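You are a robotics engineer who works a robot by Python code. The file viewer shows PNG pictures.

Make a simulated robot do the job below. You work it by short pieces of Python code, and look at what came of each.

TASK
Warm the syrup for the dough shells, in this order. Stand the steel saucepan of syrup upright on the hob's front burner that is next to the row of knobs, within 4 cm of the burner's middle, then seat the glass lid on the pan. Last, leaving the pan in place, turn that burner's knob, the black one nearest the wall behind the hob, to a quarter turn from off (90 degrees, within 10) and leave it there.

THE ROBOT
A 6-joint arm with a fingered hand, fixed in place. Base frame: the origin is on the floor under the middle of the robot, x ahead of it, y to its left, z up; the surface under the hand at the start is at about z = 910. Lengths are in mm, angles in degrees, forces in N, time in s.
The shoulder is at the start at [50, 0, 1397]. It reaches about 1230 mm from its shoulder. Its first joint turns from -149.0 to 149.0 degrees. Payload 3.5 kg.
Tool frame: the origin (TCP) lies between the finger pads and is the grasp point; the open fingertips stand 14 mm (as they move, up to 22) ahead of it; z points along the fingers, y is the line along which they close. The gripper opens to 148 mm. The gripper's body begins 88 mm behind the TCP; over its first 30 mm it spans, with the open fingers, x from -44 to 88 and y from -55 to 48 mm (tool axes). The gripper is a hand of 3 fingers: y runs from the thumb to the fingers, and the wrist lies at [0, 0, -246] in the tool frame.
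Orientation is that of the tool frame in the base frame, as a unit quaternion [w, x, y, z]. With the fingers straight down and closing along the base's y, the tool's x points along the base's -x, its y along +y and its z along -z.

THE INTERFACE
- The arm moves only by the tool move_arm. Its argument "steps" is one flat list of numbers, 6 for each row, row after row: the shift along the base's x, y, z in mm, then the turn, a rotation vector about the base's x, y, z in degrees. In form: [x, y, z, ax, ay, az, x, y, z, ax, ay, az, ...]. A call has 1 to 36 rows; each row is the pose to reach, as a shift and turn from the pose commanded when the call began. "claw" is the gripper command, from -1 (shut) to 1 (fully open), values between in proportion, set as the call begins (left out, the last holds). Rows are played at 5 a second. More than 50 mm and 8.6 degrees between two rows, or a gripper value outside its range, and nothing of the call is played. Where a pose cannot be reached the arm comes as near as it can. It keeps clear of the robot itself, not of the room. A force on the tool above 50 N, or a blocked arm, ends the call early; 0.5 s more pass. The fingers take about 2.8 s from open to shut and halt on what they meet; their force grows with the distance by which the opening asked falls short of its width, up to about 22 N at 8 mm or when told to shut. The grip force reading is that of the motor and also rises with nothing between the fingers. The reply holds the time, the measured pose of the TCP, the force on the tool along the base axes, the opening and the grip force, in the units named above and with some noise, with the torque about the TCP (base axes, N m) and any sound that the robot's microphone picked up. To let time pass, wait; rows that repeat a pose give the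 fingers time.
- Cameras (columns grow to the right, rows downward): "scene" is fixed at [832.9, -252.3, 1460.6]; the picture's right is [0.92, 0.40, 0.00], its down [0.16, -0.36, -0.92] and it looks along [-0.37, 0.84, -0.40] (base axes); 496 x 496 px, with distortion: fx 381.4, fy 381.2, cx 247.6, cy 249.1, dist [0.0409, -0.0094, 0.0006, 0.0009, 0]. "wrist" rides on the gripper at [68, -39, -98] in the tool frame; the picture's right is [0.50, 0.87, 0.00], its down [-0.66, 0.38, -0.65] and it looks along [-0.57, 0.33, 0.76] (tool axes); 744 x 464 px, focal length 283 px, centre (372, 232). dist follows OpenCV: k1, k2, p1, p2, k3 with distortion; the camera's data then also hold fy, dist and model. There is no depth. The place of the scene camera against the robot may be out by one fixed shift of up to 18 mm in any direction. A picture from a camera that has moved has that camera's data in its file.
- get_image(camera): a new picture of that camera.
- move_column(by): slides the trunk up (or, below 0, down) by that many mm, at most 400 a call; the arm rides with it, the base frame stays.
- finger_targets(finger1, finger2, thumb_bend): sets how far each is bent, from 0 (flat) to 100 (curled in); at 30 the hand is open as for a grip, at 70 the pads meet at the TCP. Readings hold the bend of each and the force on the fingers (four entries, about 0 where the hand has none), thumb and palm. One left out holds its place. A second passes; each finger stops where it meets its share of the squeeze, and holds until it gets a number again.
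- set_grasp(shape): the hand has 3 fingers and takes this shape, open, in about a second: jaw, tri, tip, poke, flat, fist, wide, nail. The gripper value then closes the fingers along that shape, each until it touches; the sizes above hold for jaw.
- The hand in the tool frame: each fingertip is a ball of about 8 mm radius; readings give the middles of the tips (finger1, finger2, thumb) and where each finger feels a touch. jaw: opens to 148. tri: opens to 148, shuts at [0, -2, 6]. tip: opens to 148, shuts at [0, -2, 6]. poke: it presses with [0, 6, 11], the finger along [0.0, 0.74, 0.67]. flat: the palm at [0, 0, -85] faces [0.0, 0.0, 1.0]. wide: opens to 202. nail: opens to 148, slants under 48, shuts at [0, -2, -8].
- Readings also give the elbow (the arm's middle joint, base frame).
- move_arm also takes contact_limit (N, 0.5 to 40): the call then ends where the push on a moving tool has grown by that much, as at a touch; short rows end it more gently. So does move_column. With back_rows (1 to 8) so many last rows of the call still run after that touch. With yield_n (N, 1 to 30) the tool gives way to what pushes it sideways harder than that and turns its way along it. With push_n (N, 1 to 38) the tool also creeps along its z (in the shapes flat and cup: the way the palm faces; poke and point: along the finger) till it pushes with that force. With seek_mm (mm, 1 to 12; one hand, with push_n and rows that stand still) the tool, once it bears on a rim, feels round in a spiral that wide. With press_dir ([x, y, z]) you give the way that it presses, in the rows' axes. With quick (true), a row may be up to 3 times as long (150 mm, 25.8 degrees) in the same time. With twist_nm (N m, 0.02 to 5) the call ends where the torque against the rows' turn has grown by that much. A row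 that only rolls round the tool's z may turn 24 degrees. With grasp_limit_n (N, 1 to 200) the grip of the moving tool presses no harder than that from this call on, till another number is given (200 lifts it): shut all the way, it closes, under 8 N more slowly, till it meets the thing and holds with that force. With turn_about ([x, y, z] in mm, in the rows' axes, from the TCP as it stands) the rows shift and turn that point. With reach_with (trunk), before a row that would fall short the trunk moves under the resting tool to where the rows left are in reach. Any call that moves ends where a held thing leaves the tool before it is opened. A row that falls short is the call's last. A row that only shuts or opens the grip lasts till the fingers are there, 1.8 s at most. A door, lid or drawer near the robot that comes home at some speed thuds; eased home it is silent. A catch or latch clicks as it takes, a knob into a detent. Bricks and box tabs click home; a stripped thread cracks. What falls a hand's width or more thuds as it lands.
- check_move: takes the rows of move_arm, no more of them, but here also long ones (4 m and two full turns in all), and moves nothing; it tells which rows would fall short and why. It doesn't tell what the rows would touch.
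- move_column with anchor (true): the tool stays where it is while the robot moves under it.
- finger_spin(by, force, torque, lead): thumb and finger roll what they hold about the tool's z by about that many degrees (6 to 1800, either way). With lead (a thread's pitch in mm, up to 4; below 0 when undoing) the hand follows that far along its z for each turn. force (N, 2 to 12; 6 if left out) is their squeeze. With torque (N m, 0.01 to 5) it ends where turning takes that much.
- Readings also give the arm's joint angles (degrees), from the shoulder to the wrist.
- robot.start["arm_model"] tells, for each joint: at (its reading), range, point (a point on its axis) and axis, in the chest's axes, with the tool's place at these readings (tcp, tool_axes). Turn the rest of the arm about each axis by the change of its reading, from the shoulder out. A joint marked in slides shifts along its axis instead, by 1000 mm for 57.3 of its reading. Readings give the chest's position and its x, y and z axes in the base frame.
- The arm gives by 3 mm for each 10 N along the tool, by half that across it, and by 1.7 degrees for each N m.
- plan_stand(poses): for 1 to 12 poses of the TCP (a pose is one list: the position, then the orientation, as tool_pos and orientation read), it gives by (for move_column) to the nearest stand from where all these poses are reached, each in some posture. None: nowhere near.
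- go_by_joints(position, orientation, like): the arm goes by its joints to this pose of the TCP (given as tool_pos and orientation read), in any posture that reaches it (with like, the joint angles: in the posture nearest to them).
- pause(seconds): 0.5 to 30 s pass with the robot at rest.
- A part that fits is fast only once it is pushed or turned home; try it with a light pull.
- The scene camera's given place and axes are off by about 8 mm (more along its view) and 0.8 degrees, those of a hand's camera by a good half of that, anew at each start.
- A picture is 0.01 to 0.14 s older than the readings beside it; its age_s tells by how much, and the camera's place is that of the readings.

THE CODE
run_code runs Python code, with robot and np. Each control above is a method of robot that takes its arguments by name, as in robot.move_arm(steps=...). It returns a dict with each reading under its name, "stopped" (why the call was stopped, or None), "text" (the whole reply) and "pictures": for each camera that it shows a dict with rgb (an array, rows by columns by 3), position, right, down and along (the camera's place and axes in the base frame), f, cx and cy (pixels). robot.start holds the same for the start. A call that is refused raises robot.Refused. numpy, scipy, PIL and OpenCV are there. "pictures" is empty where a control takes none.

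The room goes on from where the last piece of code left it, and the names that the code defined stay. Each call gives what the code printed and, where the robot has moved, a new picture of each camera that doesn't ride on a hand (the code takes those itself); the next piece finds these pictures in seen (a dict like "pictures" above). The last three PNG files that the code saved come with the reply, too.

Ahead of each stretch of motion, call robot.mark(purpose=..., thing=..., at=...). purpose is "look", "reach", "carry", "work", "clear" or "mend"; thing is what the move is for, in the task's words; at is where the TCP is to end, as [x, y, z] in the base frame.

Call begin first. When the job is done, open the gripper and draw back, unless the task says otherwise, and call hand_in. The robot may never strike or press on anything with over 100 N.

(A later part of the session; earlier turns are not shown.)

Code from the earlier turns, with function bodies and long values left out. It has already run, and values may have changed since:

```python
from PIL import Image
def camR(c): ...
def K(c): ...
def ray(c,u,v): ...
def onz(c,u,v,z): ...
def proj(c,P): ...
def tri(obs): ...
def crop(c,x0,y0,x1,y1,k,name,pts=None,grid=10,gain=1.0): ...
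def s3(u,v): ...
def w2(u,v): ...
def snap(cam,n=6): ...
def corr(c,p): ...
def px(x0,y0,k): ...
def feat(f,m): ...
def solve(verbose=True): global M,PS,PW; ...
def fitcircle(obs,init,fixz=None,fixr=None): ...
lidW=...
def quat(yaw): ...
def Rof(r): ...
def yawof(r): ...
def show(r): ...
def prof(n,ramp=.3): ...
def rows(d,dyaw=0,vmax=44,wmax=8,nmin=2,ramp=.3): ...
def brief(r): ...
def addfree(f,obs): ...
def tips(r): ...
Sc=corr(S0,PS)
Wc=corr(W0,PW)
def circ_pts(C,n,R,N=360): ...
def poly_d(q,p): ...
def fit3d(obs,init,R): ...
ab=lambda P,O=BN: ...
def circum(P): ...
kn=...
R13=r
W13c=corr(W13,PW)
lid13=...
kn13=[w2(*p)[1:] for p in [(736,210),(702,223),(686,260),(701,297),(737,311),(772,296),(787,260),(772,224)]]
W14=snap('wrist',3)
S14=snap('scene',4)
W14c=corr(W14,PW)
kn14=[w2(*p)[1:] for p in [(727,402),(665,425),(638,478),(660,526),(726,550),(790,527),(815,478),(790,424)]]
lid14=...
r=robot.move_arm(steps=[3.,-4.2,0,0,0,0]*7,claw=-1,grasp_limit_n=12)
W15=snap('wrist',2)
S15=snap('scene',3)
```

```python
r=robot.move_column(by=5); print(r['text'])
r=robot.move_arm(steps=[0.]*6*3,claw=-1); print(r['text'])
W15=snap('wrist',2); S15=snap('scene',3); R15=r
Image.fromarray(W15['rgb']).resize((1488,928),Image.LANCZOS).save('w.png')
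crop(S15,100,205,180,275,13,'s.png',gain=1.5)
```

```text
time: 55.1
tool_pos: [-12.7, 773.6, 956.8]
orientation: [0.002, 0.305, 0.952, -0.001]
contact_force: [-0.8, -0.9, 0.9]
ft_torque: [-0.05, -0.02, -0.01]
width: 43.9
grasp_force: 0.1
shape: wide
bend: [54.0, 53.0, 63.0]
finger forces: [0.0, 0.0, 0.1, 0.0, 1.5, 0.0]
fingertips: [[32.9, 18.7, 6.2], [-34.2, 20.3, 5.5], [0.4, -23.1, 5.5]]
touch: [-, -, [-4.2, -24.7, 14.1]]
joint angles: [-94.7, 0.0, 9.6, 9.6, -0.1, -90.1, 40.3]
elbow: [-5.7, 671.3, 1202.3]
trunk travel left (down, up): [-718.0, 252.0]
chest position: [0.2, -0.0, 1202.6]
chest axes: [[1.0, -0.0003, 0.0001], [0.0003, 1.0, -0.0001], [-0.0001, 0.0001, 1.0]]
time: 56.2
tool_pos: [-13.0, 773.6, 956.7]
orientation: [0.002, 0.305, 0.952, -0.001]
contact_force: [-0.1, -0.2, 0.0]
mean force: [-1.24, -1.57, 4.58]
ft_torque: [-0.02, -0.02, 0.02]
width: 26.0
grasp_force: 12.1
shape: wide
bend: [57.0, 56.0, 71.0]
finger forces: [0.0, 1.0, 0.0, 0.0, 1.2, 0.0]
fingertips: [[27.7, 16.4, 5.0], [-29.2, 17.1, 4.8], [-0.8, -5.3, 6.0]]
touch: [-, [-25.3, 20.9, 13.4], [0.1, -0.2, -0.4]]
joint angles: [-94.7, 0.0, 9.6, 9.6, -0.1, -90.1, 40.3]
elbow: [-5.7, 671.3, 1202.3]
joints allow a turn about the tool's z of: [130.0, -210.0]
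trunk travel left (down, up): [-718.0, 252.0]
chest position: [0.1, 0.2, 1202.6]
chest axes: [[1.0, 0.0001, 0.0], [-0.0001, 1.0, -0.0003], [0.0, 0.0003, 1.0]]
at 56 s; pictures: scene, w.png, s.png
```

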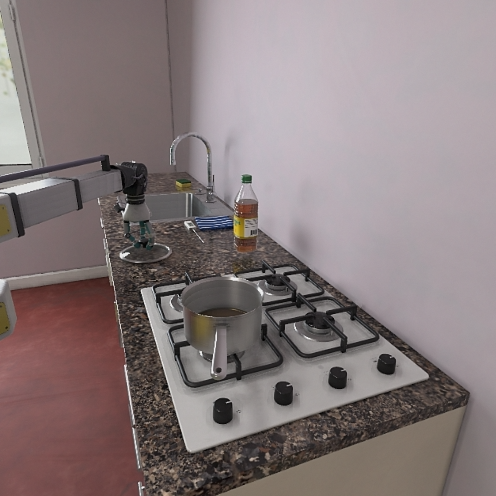

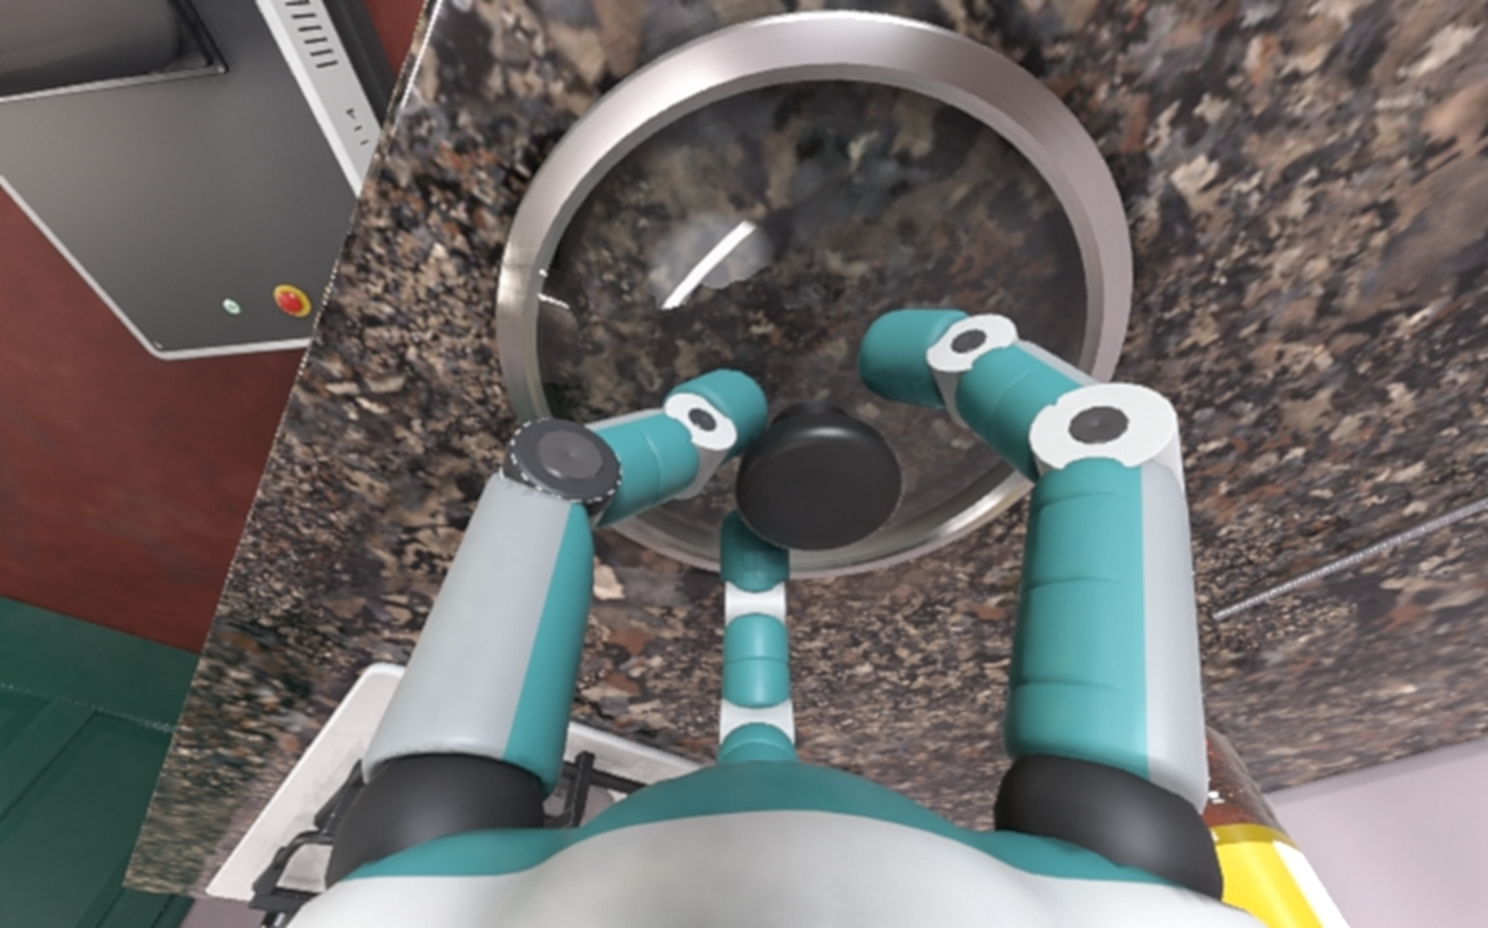

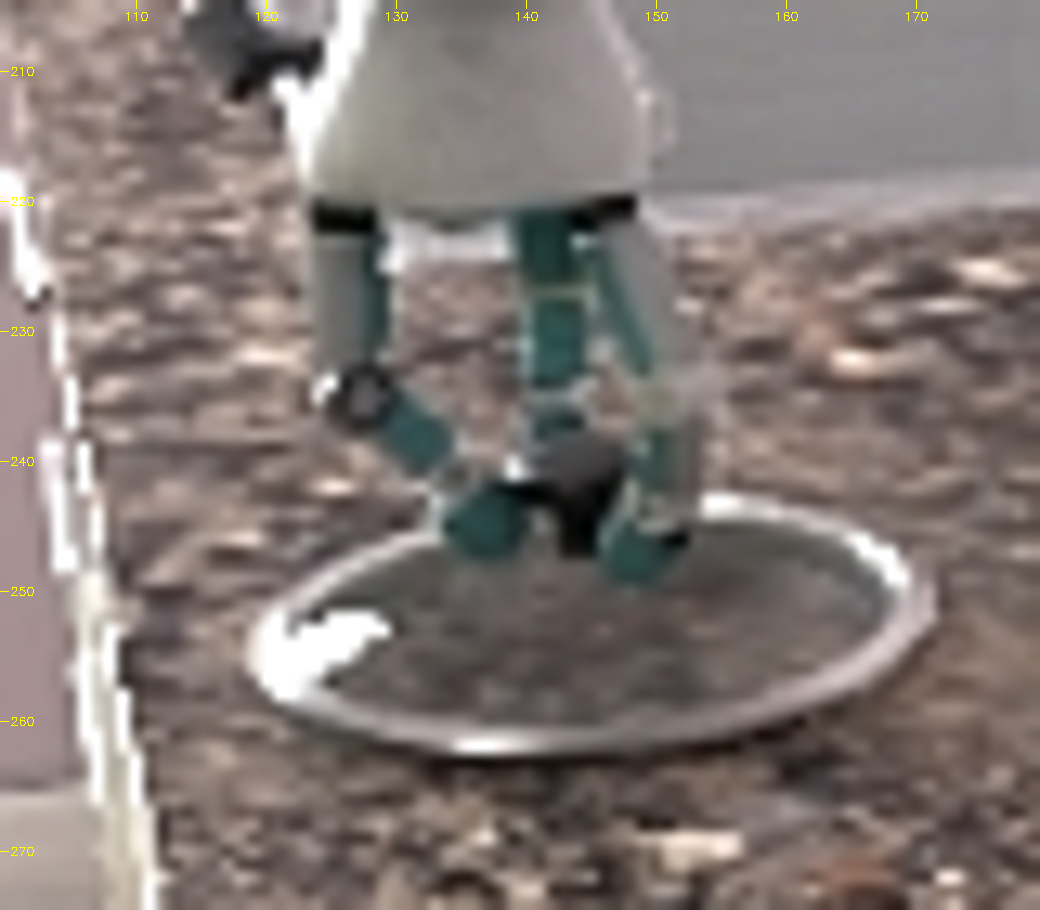

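```python
W15c=corr(W15,PW)
kn15=[w2(*p)[1:] for p in [(818,414),(760,435),(735,483),(757,527),(820,550),(880,527),(902,483),(876,434)]]
lid15=[w2(*p)[1:] for p in [(830,9),(700,40),(580,125),(515,235),(497,320),(510,400),(650,548),(810,578),(920,560),(1020,500),(1120,350),(1134,270),(1115,165),(1040,65),(940,22)]]
print('knob',fitcircle([(W15c,kn15)],[0,790,961,21],fixz=961), fitcircle([(W14c,kn14)],[0,790,961,21],fixz=961))
print('lid',fitcircle([(W15c,lid15)],[0,790,920,90],fixz=920.5),fitcircle([(W14c,lid14)],[0,790,920,90],fixz=920.5))
```

```text
knob (array([ -2. , 788.8, 961. ,  20.9]), np.float64(1.5829247861371183)) (array([-13.5, 773.3, 961. ,  21.3]), np.float64(1.6607078557395731))
lid (array([ -2.6, 790.2, 920. ,  88.3]), np.float64(1.4132065679028425)) (array([-13.1, 773.8, 920. ,  89.4]), np.float64(0.9099044151755364))
at 56 s; pictures: none, as the robot has not moved
```

```python
robot.mark(purpose='mend',thing='glass lid',at=[-2.5,789.3,960])
st=[0.]*18+rows([10.5,15.7,0],vmax=9)
r=robot.move_arm(steps=st,claw=-0.35); brief(r); print(r['fingertips'])
r=robot.move_column(by=3.5); brief(r); print(r['fingertips'],r.get('touch'))
W16=snap('wrist',2); W16c=corr(W16,PW); R16=r
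Image.fromarray(W16['rgb']).resize((1488,928),Image.LANCZOS).save('w.png')
print(proj(W16c,[[r['tool_pos'][0],r['tool_pos'][1],961]])*2+.5)
```

```text
t 58.7 pos [-2.7, 787.2, 956.2] yaw -35.5 F [0.3, 0.2, 0.8] T [0.02, 0.05, 0.0] w 64.7 g 0.0 ff [0.1, 0.1, 0.0, 0.0, 0.0, 0.0] stopped None
[[35.9, 20.1, 6.5], [-35.3, 21.3, 5.6], [-0.1, -39.6, 6.0]]
t 59.4 pos [-2.5, 789.0, 961.0] yaw -35.5 F [-0.6, 0.1, 1.2] T [0.0, 0.0, 0.03] w 64.7 g 0.1 ff [0.1, 0.0, 0.1, 0.0, 0.0, 0.0] stopped None
[[35.9, 20.1, 6.5], [-35.3, 21.3, 5.6], [-0.1, -39.6, 6.0]] None
[[744.7 447. ]]
at 59 s; pictures: scene, w.png
```

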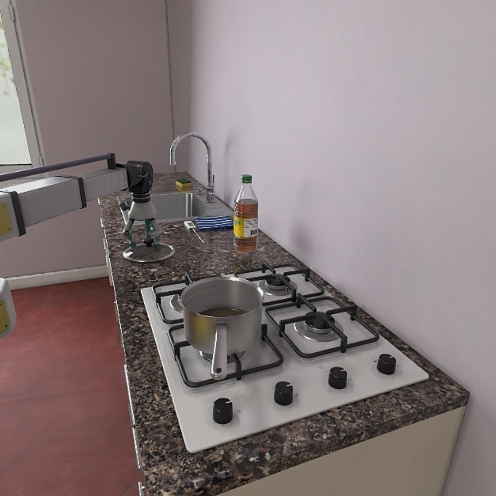

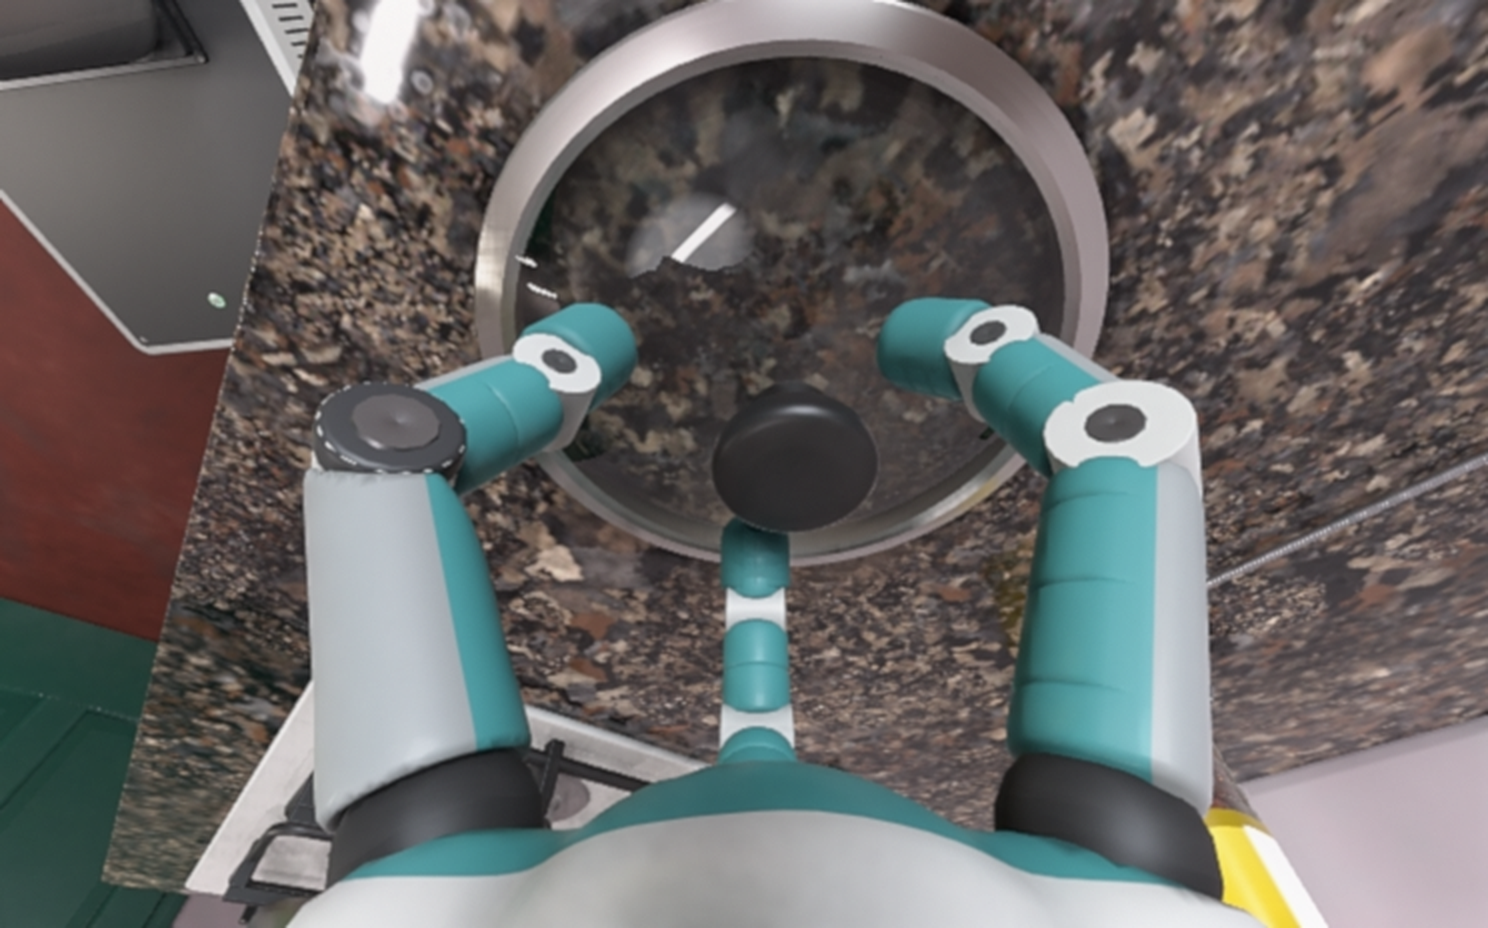

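```python
W16=snap('wrist',3); W16c=corr(W16,PW)
kn16=[w2(*p)[1:] for p in [(796,389),(738,410),(712,460),(735,508),(796,531),(856,508),(878,458),(853,409)]]
lid16=[w2(*p)[1:] for p in [(715,3),(610,50),(530,125),(485,215),(474,290),(482,350),(560,500),(660,552),(810,566),(910,548),(1000,500),(1103,320),(1110,260),(1085,150),(1010,55),(900,3)]]
k=fitcircle([(W16c,kn16)],[0,790,961,21],fixz=961); l=fitcircle([(W16c,lid16)],[0,790,920,90],fixz=920.5); print(k,l,R16['tool_pos'])
crop(W16,300,140,480,300,6,'w.png',pts=kn16)
print(proj(W16c,tips(R16))*2+.5)
```

```text
(array([  4.8, 800.6, 961. ,  21.2]), np.float64(1.6157861580155382)) (array([  6.6, 800.8, 920. ,  90.1]), np.float64(1.442596219219099)) [-2.5, 789.0, 961.0]
[[903.9 354. ]
 [747.6 544.7]
 [589.9 361.6]]
at 59 s; pictures: w.png
```

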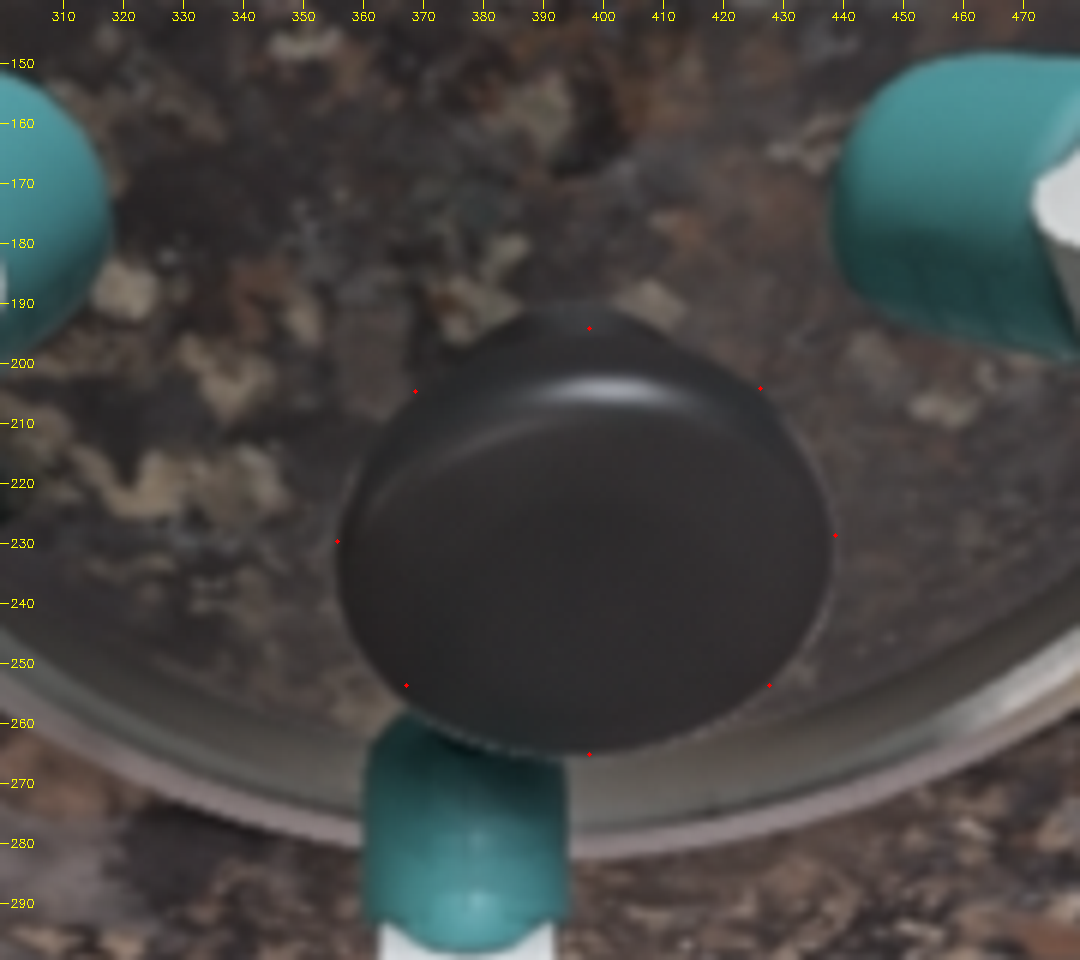

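```python
robot.mark(purpose='reach',thing='glass lid',at=[5,799,960])
r=robot.move_arm(steps=rows([7.7,10.2,0],vmax=8)); brief(r)
r=robot.move_arm(steps=[0.]*6*6,claw=-1,grasp_limit_n=12); print(r['text'])
W17=snap('wrist',2); S17=snap('scene',3); R17=r
Image.fromarray(W17['rgb']).resize((1488,928),Image.LANCZOS).save('w.png')
crop(S17,110,205,190,275,13,'s.png',gain=1.5)
```

```text
t 60.0 pos [5.8, 798.9, 960.5] yaw -35.5 F [0.5, -0.3, 0.6] T [-0.01, 0.02, 0.01] w 64.7 g 0.0 ff [0.1, 0.1, 0.0, 0.0, 0.1, 0.1] stopped None
time: 62.4
tool_pos: [5.5, 798.7, 960.4]
orientation: [0.002, 0.305, 0.952, -0.001]
contact_force: [-0.9, 0.1, 0.0]
mean force: [0.11, -0.03, 0.14]
ft_torque: [0.02, -0.01, -0.04]
width: 31.1
grasp_force: 11.8
shape: wide
bend: [63.0, 63.0, 61.0]
finger forces: [11.9, 12.4, 0.0, 0.0, 9.6, 0.0]
fingertips: [[18.3, 11.2, 5.6], [-18.8, 12.6, 5.2], [0.7, -23.1, 4.4]]
touch: [[15.4, 8.7, 3.8], [-16.7, 10.5, 3.8], [-0.4, -19.2, 0.1]]
joint angles: [-93.3, 0.0, 10.3, 10.3, -0.1, -90.0, 38.9]
elbow: [10.0, 699.2, 1205.1]
joints allow a turn about the tool's z of: [130.0, -210.0]
trunk travel left (down, up): [-721.0, 249.0]
chest position: [0.5, 1.2, 1205.2]
chest axes: [[1.0, 0.0, 0.0], [0.0, 1.0, -0.0004], [0.0, 0.0004, 1.0]]
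at 62 s; pictures: scene, w.png, s.png
```

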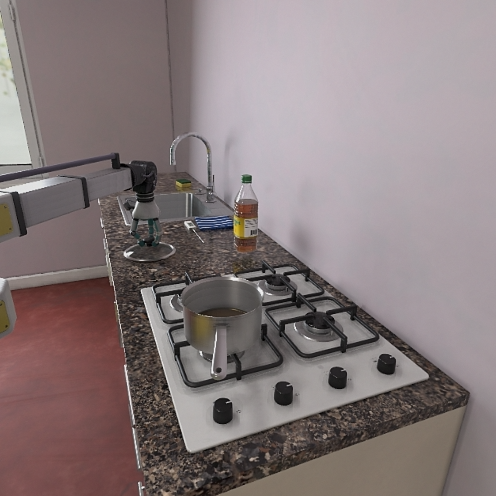

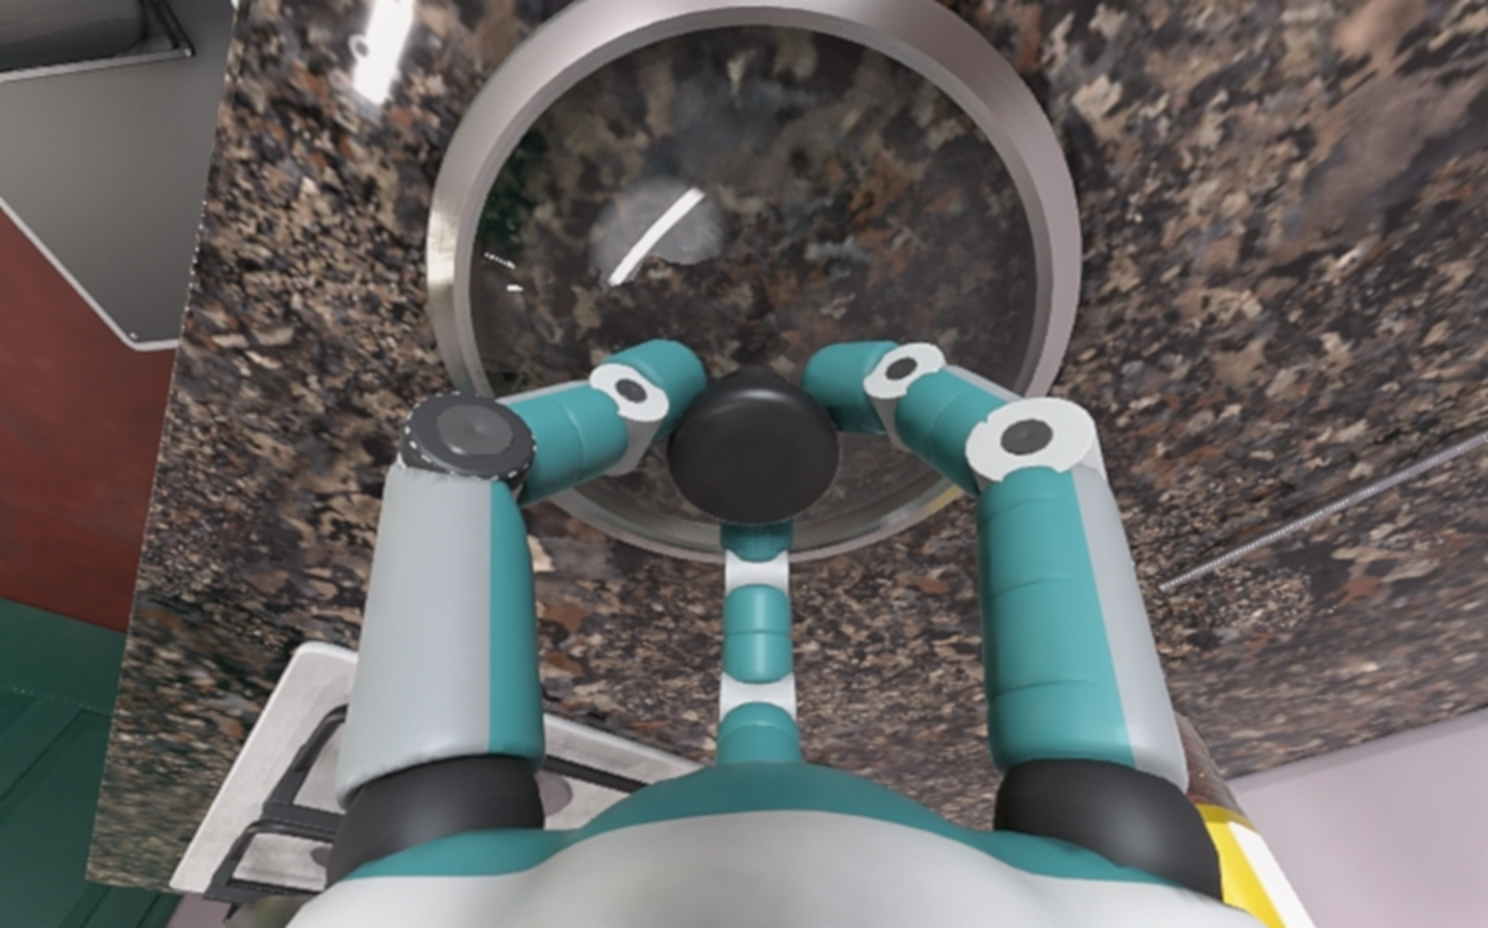

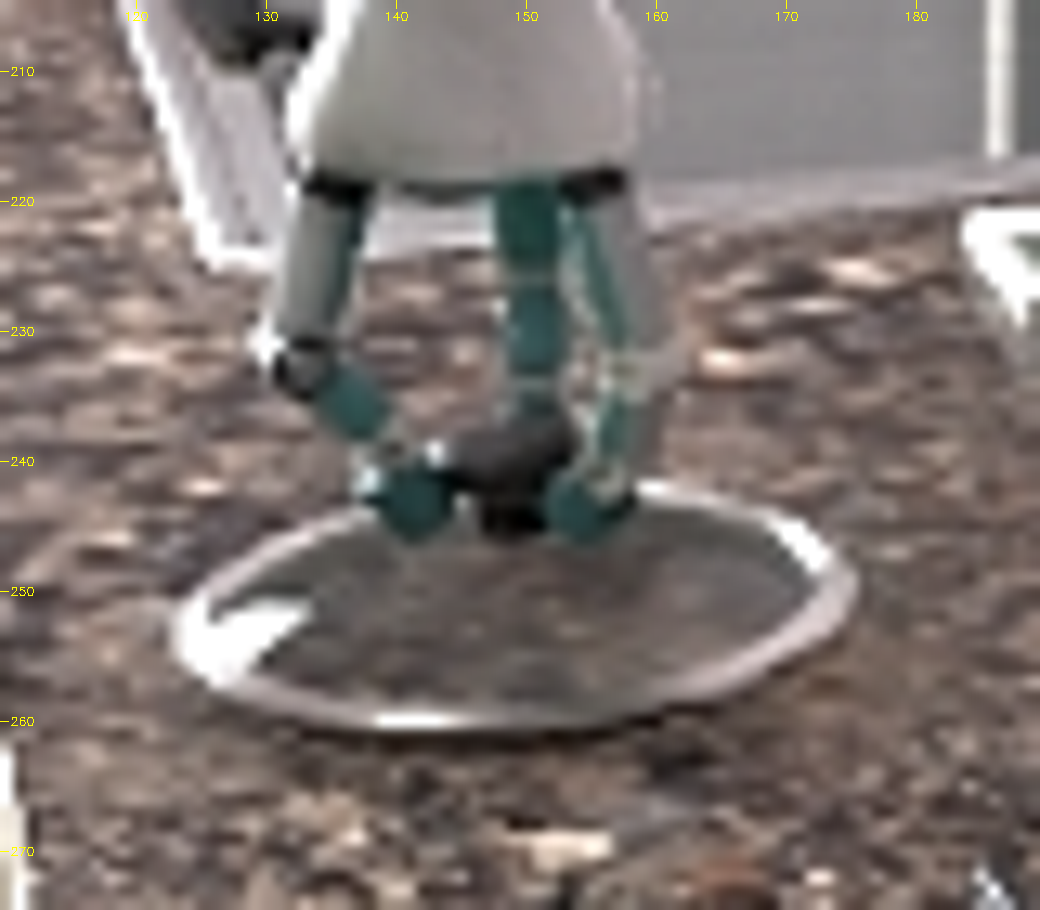

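```python
robot.mark(purpose='carry',thing='glass lid',at=[493,416.5,1088])
r=robot.move_column(by=15,contact_limit=25); brief(r); print(r['fingertips'],r.get('touch'))
ff=r['finger forces']
if not r['stopped'] and min(ff[0],ff[1],ff[4])>5 and r['contact_force'][2]<-1 and r['width']>24:
    r=robot.move_column(by=155); print(r['text'])
W18=snap('wrist',2); S18=snap('scene',2); R18=r
Image.fromarray(W18['rgb']).resize((1488,928),Image.LANCZOS).save('w.png')
crop(S18,100,150,200,275,8,'s.png',gain=1.5)
```

```text
t 63.9 pos [5.1, 800.4, 976.1] yaw -35.5 F [-0.4, 0.0, -2.8] T [0.02, -0.04, 0.0] w 31.1 g 12.0 ff [11.8, 12.4, 0.0, 0.1, 9.6, 0.0] stopped None
[[18.3, 11.2, 5.6], [-18.8, 12.6, 5.2], [0.7, -23.1, 4.4]] [[14.7, 8.6, 3.3], [-16.9, 10.0, 3.9], [0.0, -19.5, -0.4]]
time: 66.2
tool_pos: [6.2, 800.0, 1129.7]
orientation: [0.002, 0.305, 0.952, -0.001]
contact_force: [-1.0, 1.1, -3.5]
ft_torque: [-0.01, -0.02, -0.01]
width: 31.2
grasp_force: 12.1
shape: wide
bend: [63.0, 63.0, 61.0]
finger forces: [12.2, 12.5, 0.1, 0.1, 9.3, 0.0]
fingertips: [[18.3, 11.2, 5.6], [-18.8, 12.6, 5.2], [0.7, -23.1, 4.4]]
touch: [[15.6, 8.9, 4.7], [-17.0, 9.8, 4.5], [0.3, -19.1, 0.1]]
joint angles: [-93.3, 0.0, 10.3, 10.3, -0.1, -90.0, 38.9]
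elbow: [12.3, 700.2, 1377.4]
trunk travel left (down, up): [-891.0, 79.0]
chest position: [0.4, 0.6, 1376.6]
chest axes: [[1.0, 0.0, 0.0], [0.0, 1.0, -0.0005], [0.0, 0.0005, 1.0]]
at 66 s; pictures: scene, w.png, s.png
```

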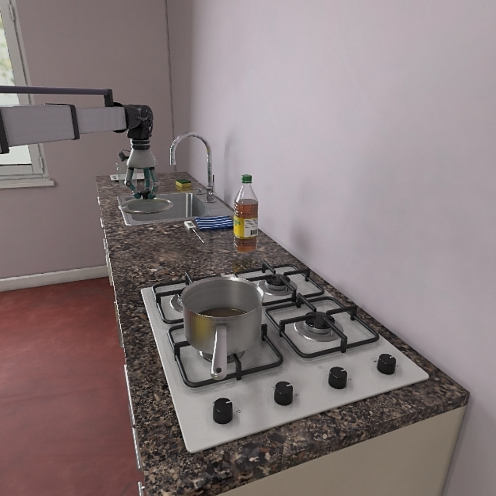

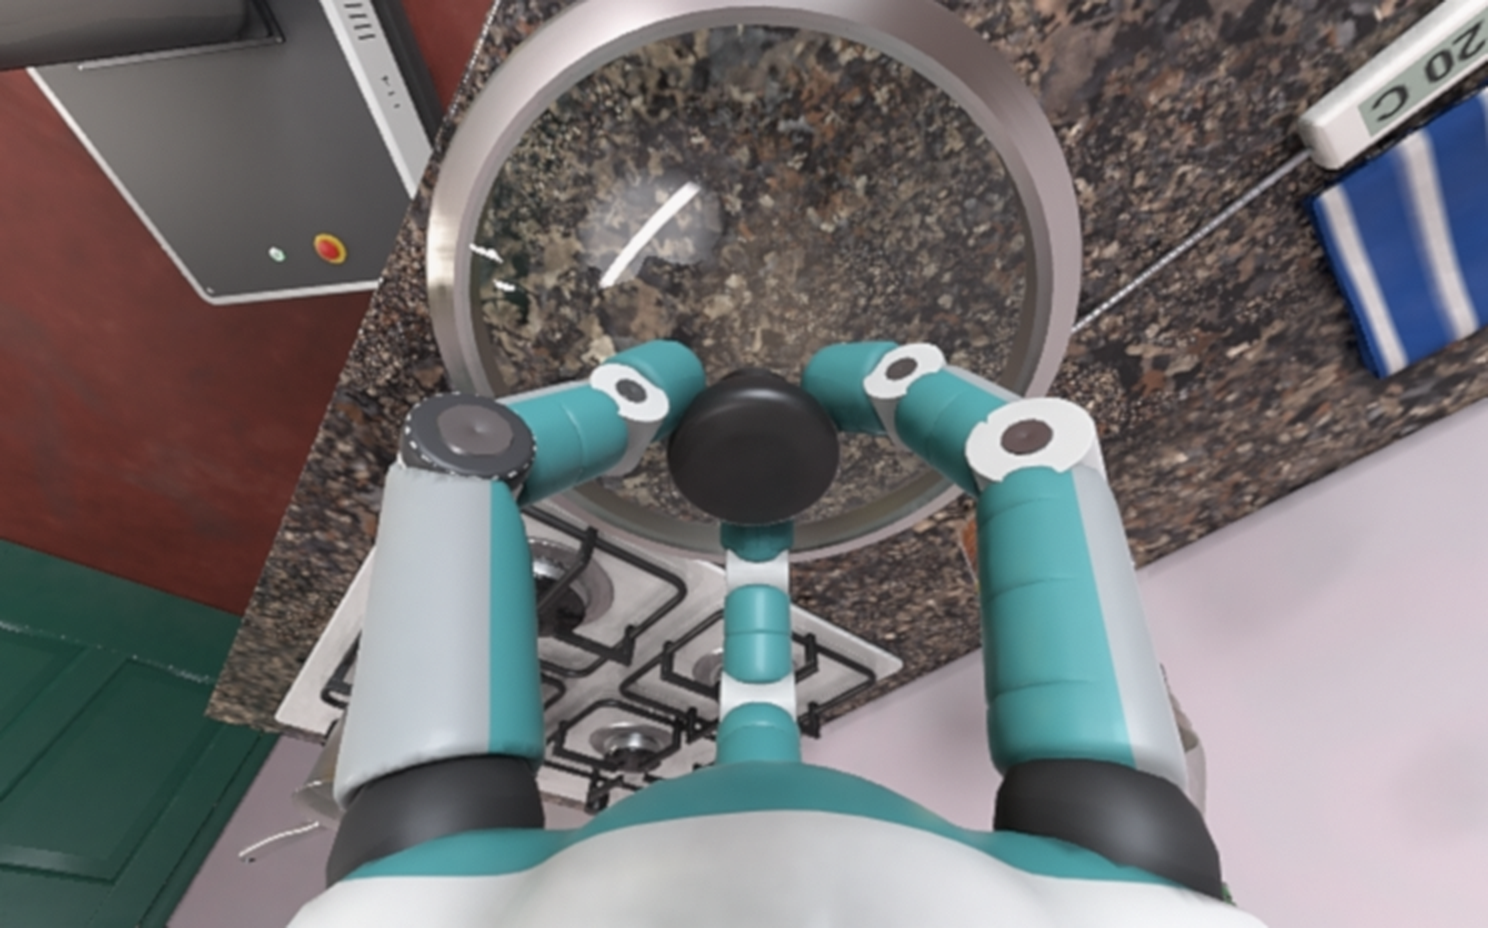

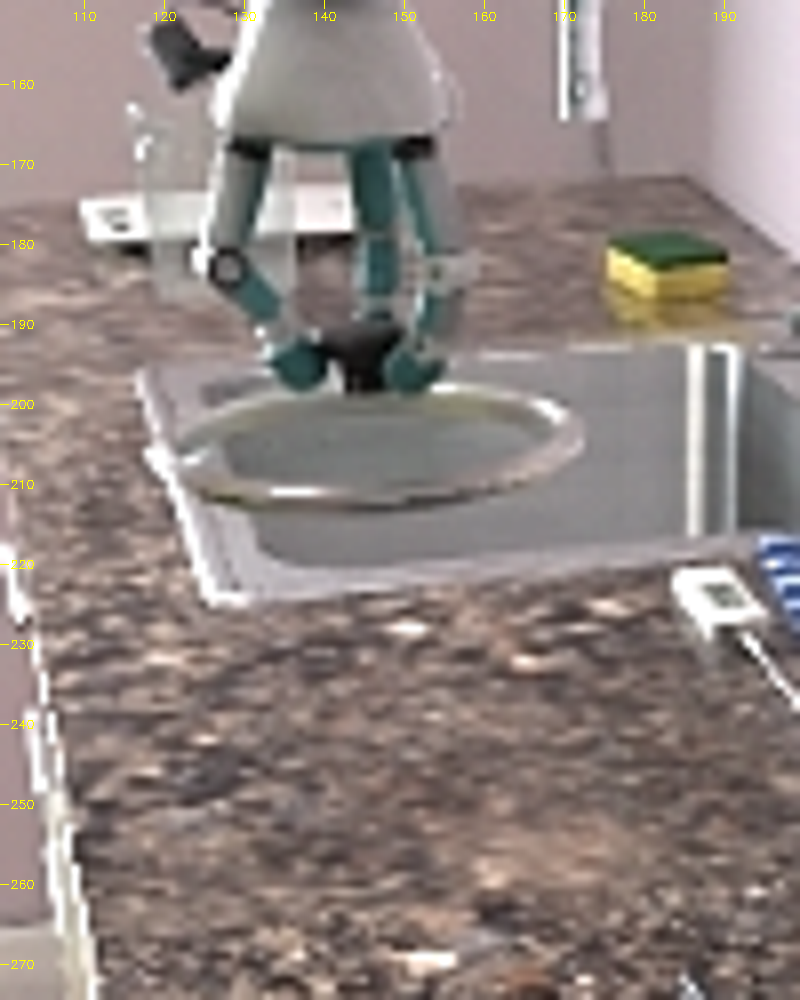

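```python
W18c=corr(W18,PW)
lid18=[w2(*p)[1:] for p in [(570,5),(500,70),(445,165),(427,260),(436,340),(455,390),(560,510),(650,548),(820,558),(900,536),(965,497),(1060,375),(1083,270),(1066,160),(1015,72),(940,4)]]
zl=920.5-960.4+R18['tool_pos'][2]
l=fitcircle([(W18c,lid18)],[5,800,zl,90],fixz=zl); print(l)
off=l[0][:2]-np.array(R18['tool_pos'][:2]); print('offset',off)
d=np.array([493.6,416.6])-l[0][:2]
r=robot.move_arm(steps=rows([d[0],d[1],0],vmax=38,ramp=.35)); print(r['text'])
W19=snap('wrist',4); S19=snap('scene',4); R19=r
Image.fromarray(W19['rgb']).resize((1488,928),Image.LANCZOS).save('w.png')
crop(S19,160,215,290,365,8,'s.png',gain=1.2)
```

```text
(array([  10.6,  801.9, 1089.8,   91.6]), np.float64(0.8510771872278501))
offset [4.4 1.9]
time: 71.8
tool_pos: [489.2, 414.6, 1132.0]
orientation: [0.001, 0.305, 0.952, -0.001]
contact_force: [-0.7, 0.2, -2.9]
ft_torque: [-0.03, 0.0, 0.0]
width: 31.9
grasp_force: 12.3
shape: wide
bend: [63.0, 62.0, 61.0]
finger forces: [17.8, 16.8, 0.0, 0.0, 10.0, 0.0]
fingertips: [[18.3, 11.2, 5.6], [-18.8, 12.6, 5.2], [-0.2, -22.7, 4.1]]
touch: [[16.8, 9.0, 6.3], [-18.0, 10.0, 6.2], [-0.9, -18.3, -0.2]]
joint angles: [-43.5, 0.0, 4.7, 4.7, -0.1, -89.9, -11.0]
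elbow: [418.0, 343.3, 1374.4]
joints allow a turn about the tool's z of: [180.0, -160.0]
trunk travel left (down, up): [-891.0, 79.0]
chest position: [0.6, 0.2, 1377.0]
chest axes: [[1.0, 0.0, -0.0001], [0.0, 1.0, -0.0002], [0.0001, 0.0002, 1.0]]
at 72 s; pictures: scene, w.png, s.png
```

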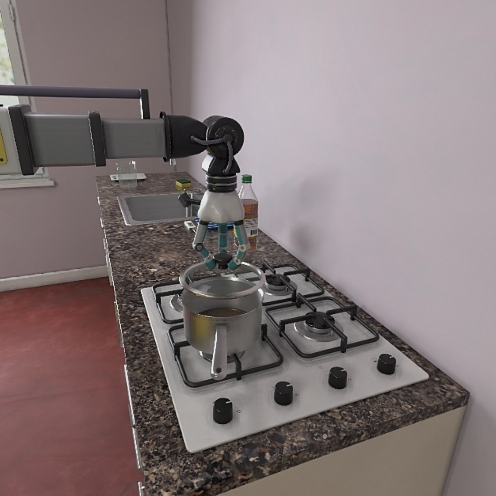

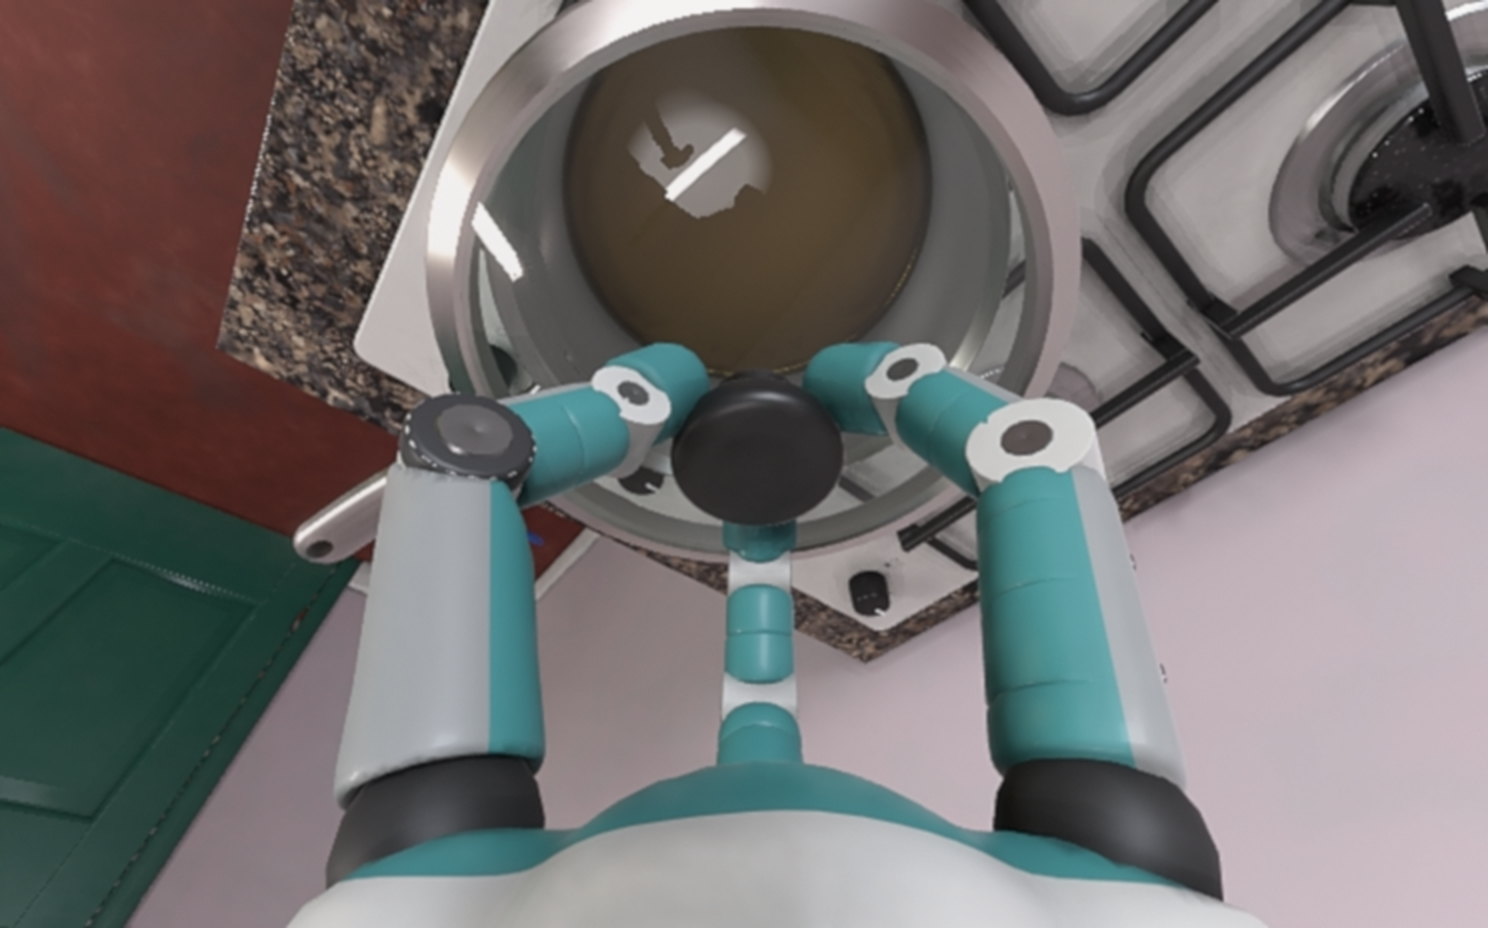

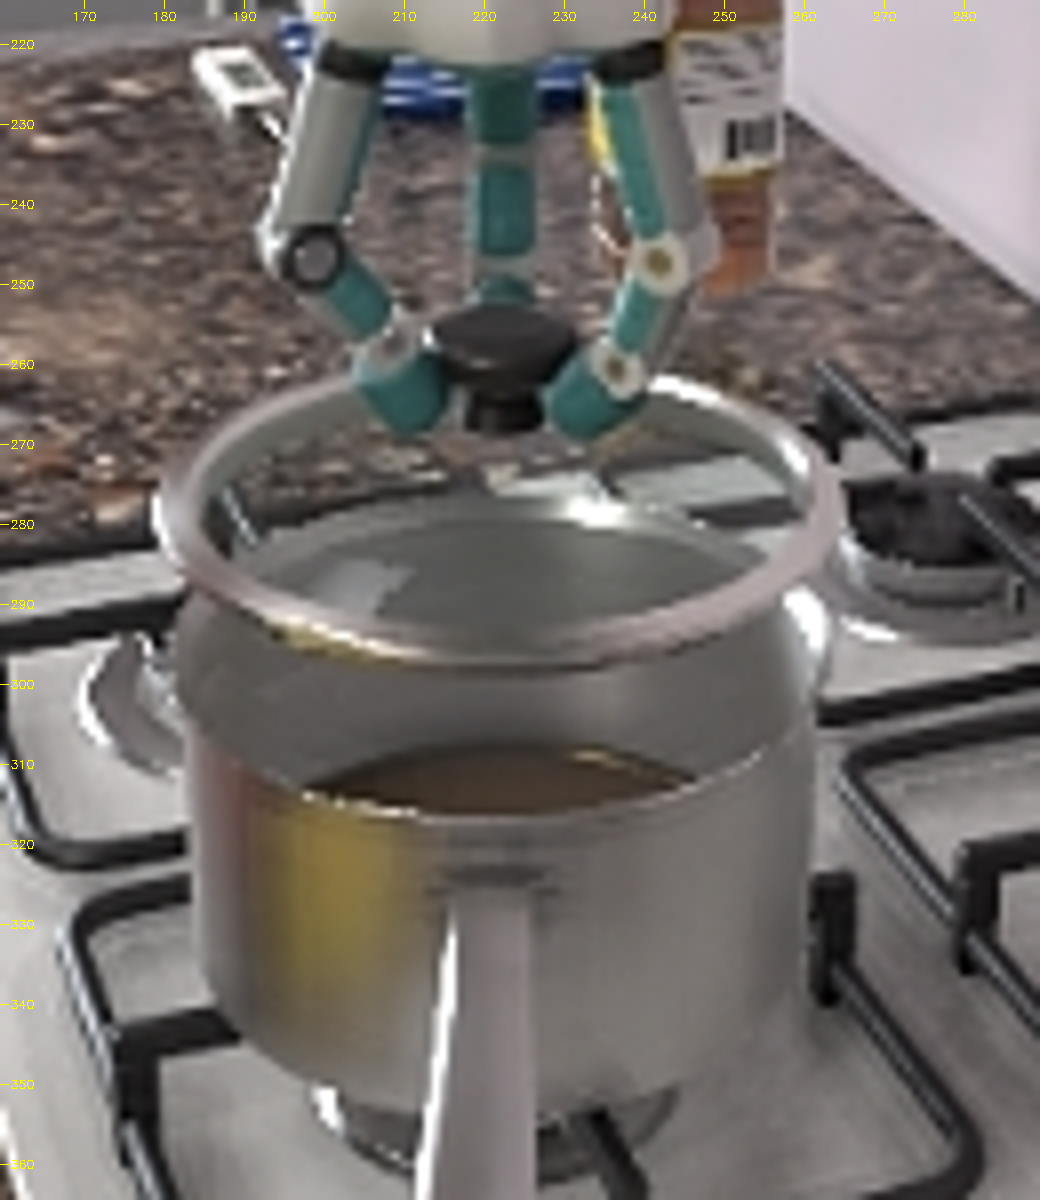

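```python
W19c=corr(W19,PW); s19=px(160,215,8)
lidS19=[s19(*p) for p in [(153,510),(175,460),(240,410),(340,372),(690,377),(770,412),(830,470),(846,510),(825,560),(760,615),(660,655),(540,672),(420,667),(300,640),(210,595),(168,555)]]
lid19=[w2(*p)[1:] for p in [(570,8),(500,70),(446,165),(427,260),(436,340),(452,385),(560,512),(650,548),(820,555),(900,533),(965,493),(1058,375),(1081,270),(1063,160),(1012,72),(935,4)]]
x=fit3d([(Sc,lidS19,.5),(W19c,lid19,1.5)],[493,416,1090,0,0],90.)
print(fitcircle([(Sc,lidS19),(W19c,lid19)],[493,416,1090,90]))
for z in (1088,1092): print(z,fitcircle([(Sc,lidS19)],[493,416,z,90],fixz=z),fitcircle([(W19c,lid19)],[493,416,z,90],fixz=z))
P=circ_pts(np.array([493.5,416.6,1048]),np.array([0,0,1.]),88.8,60)
crop(W19,200,0,560,300,4,'w.png',pts=proj(W19c,P),grid=0,gain=1.2)
```

```text
centre [ 491.   417.1 1089.6] tilt 0.9 toward -58.6 rms 0.88
(array([ 491.7,  417.7, 1089.2,   90.6]), np.float64(0.7640428169252577))
1088 (array([ 489.6,  418. , 1088. ,   90.5]), np.float64(0.4331136043300237)) (array([ 492.5,  417.7, 1088. ,   91.4]), np.float64(0.8040994418938943))
1092 (array([ 493.3,  410.8, 1092. ,   89.5]), np.float64(0.4331136029990637)) (array([ 490.1,  417.8, 1092. ,   88.9]), np.float64(0.8040994416682028))
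at 72 s; pictures: w.png
```

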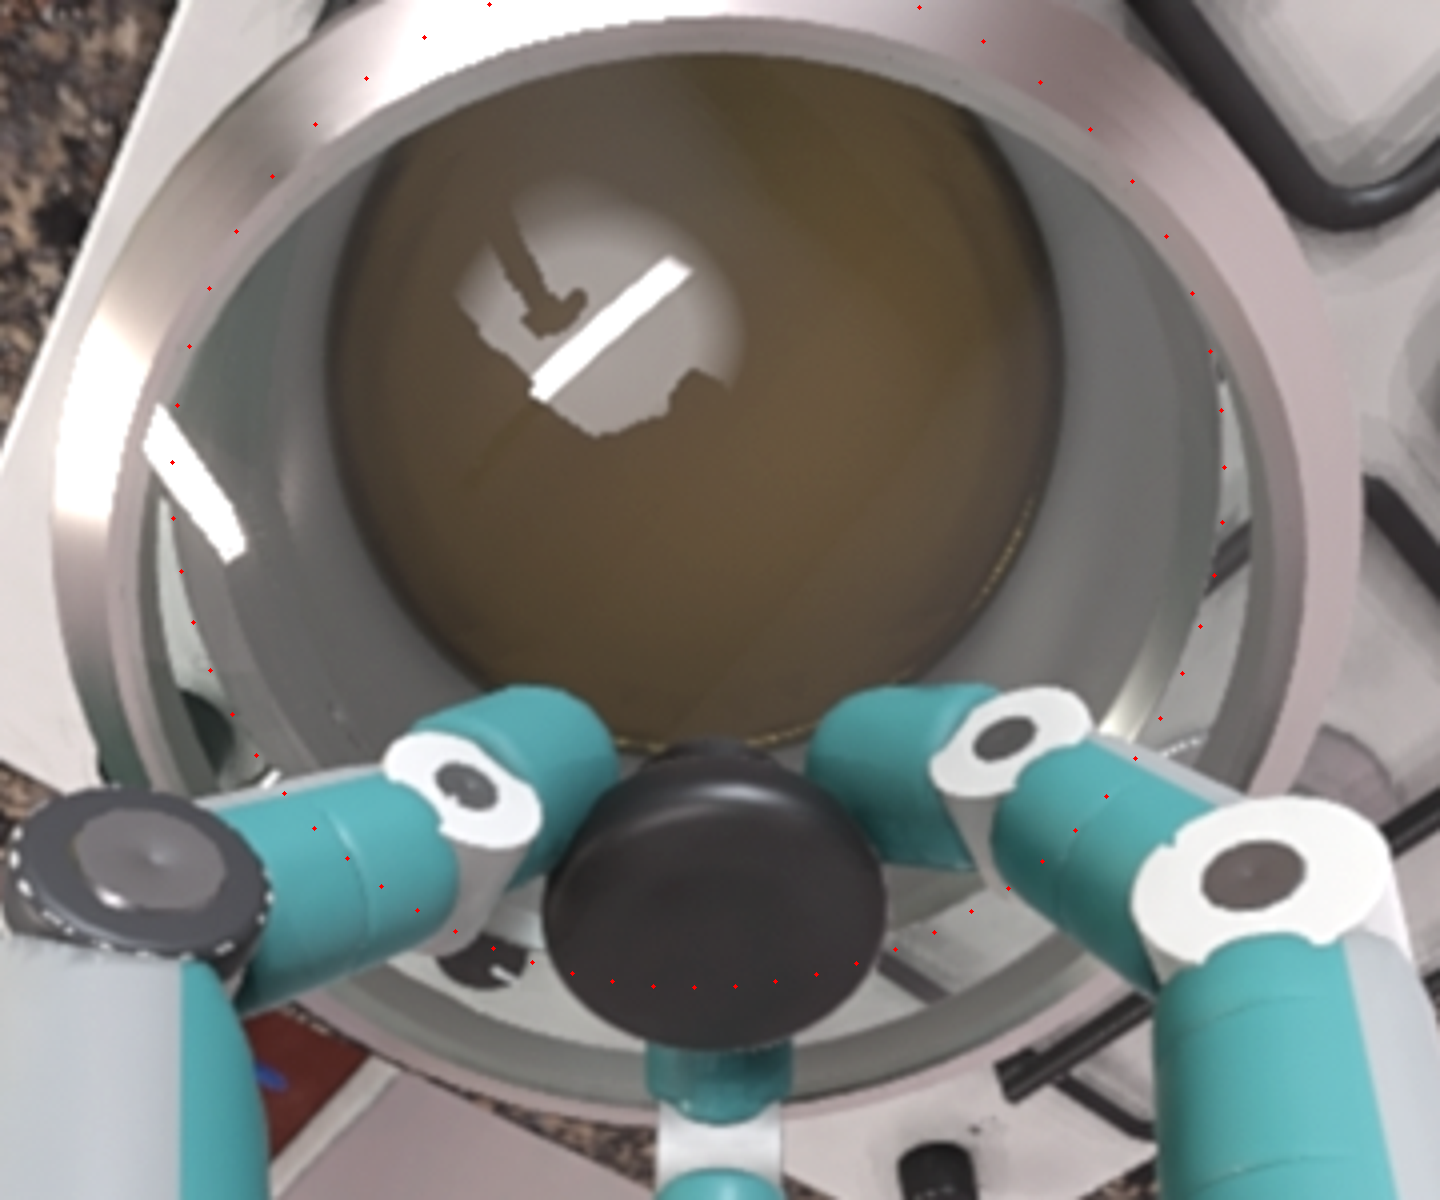

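```python
r=robot.move_column(by=-46,contact_limit=5); print(r['text'])
W20=snap('wrist',3); S20=snap('scene',4); R20=r
Image.fromarray(W20['rgb']).resize((1488,928),Image.LANCZOS).save('w.png')
crop(S20,160,215,290,365,8,'s.png',gain=1.2)
```

```text
time: 74.8
tool_pos: [488.1, 414.2, 1092.0]
orientation: [0.001, 0.305, 0.952, 0.0]
contact_force: [0.8, -0.3, -2.3]
ft_torque: [0.01, -0.02, -0.01]
width: 31.8
grasp_force: 12.0
shape: wide
bend: [64.0, 63.0, 61.0]
finger forces: [18.2, 16.5, 0.0, 0.1, 9.8, 0.0]
fingertips: [[18.2, 11.1, 5.3], [-18.8, 12.6, 5.2], [-0.2, -22.7, 4.1]]
touch: [[14.6, 8.7, 4.6], [-16.4, 9.8, 5.3], [-0.1, -19.6, 0.2]]
joint angles: [-43.4, 0.0, 4.6, 4.6, -0.1, -89.9, -11.0]
elbow: [414.9, 346.2, 1341.4]
trunk travel left (down, up): [-853.0, 117.0]
chest position: [0.0, 1.0, 1338.7]
chest axes: [[1.0, 0.0, 0.0001], [0.0, 1.0, -0.0001], [-0.0001, 0.0001, 1.0]]
stopped: the force on the tool changed by as much as was asked; the commanded pose is now the measured one
at 75 s; pictures: scene, w.png, s.png
```

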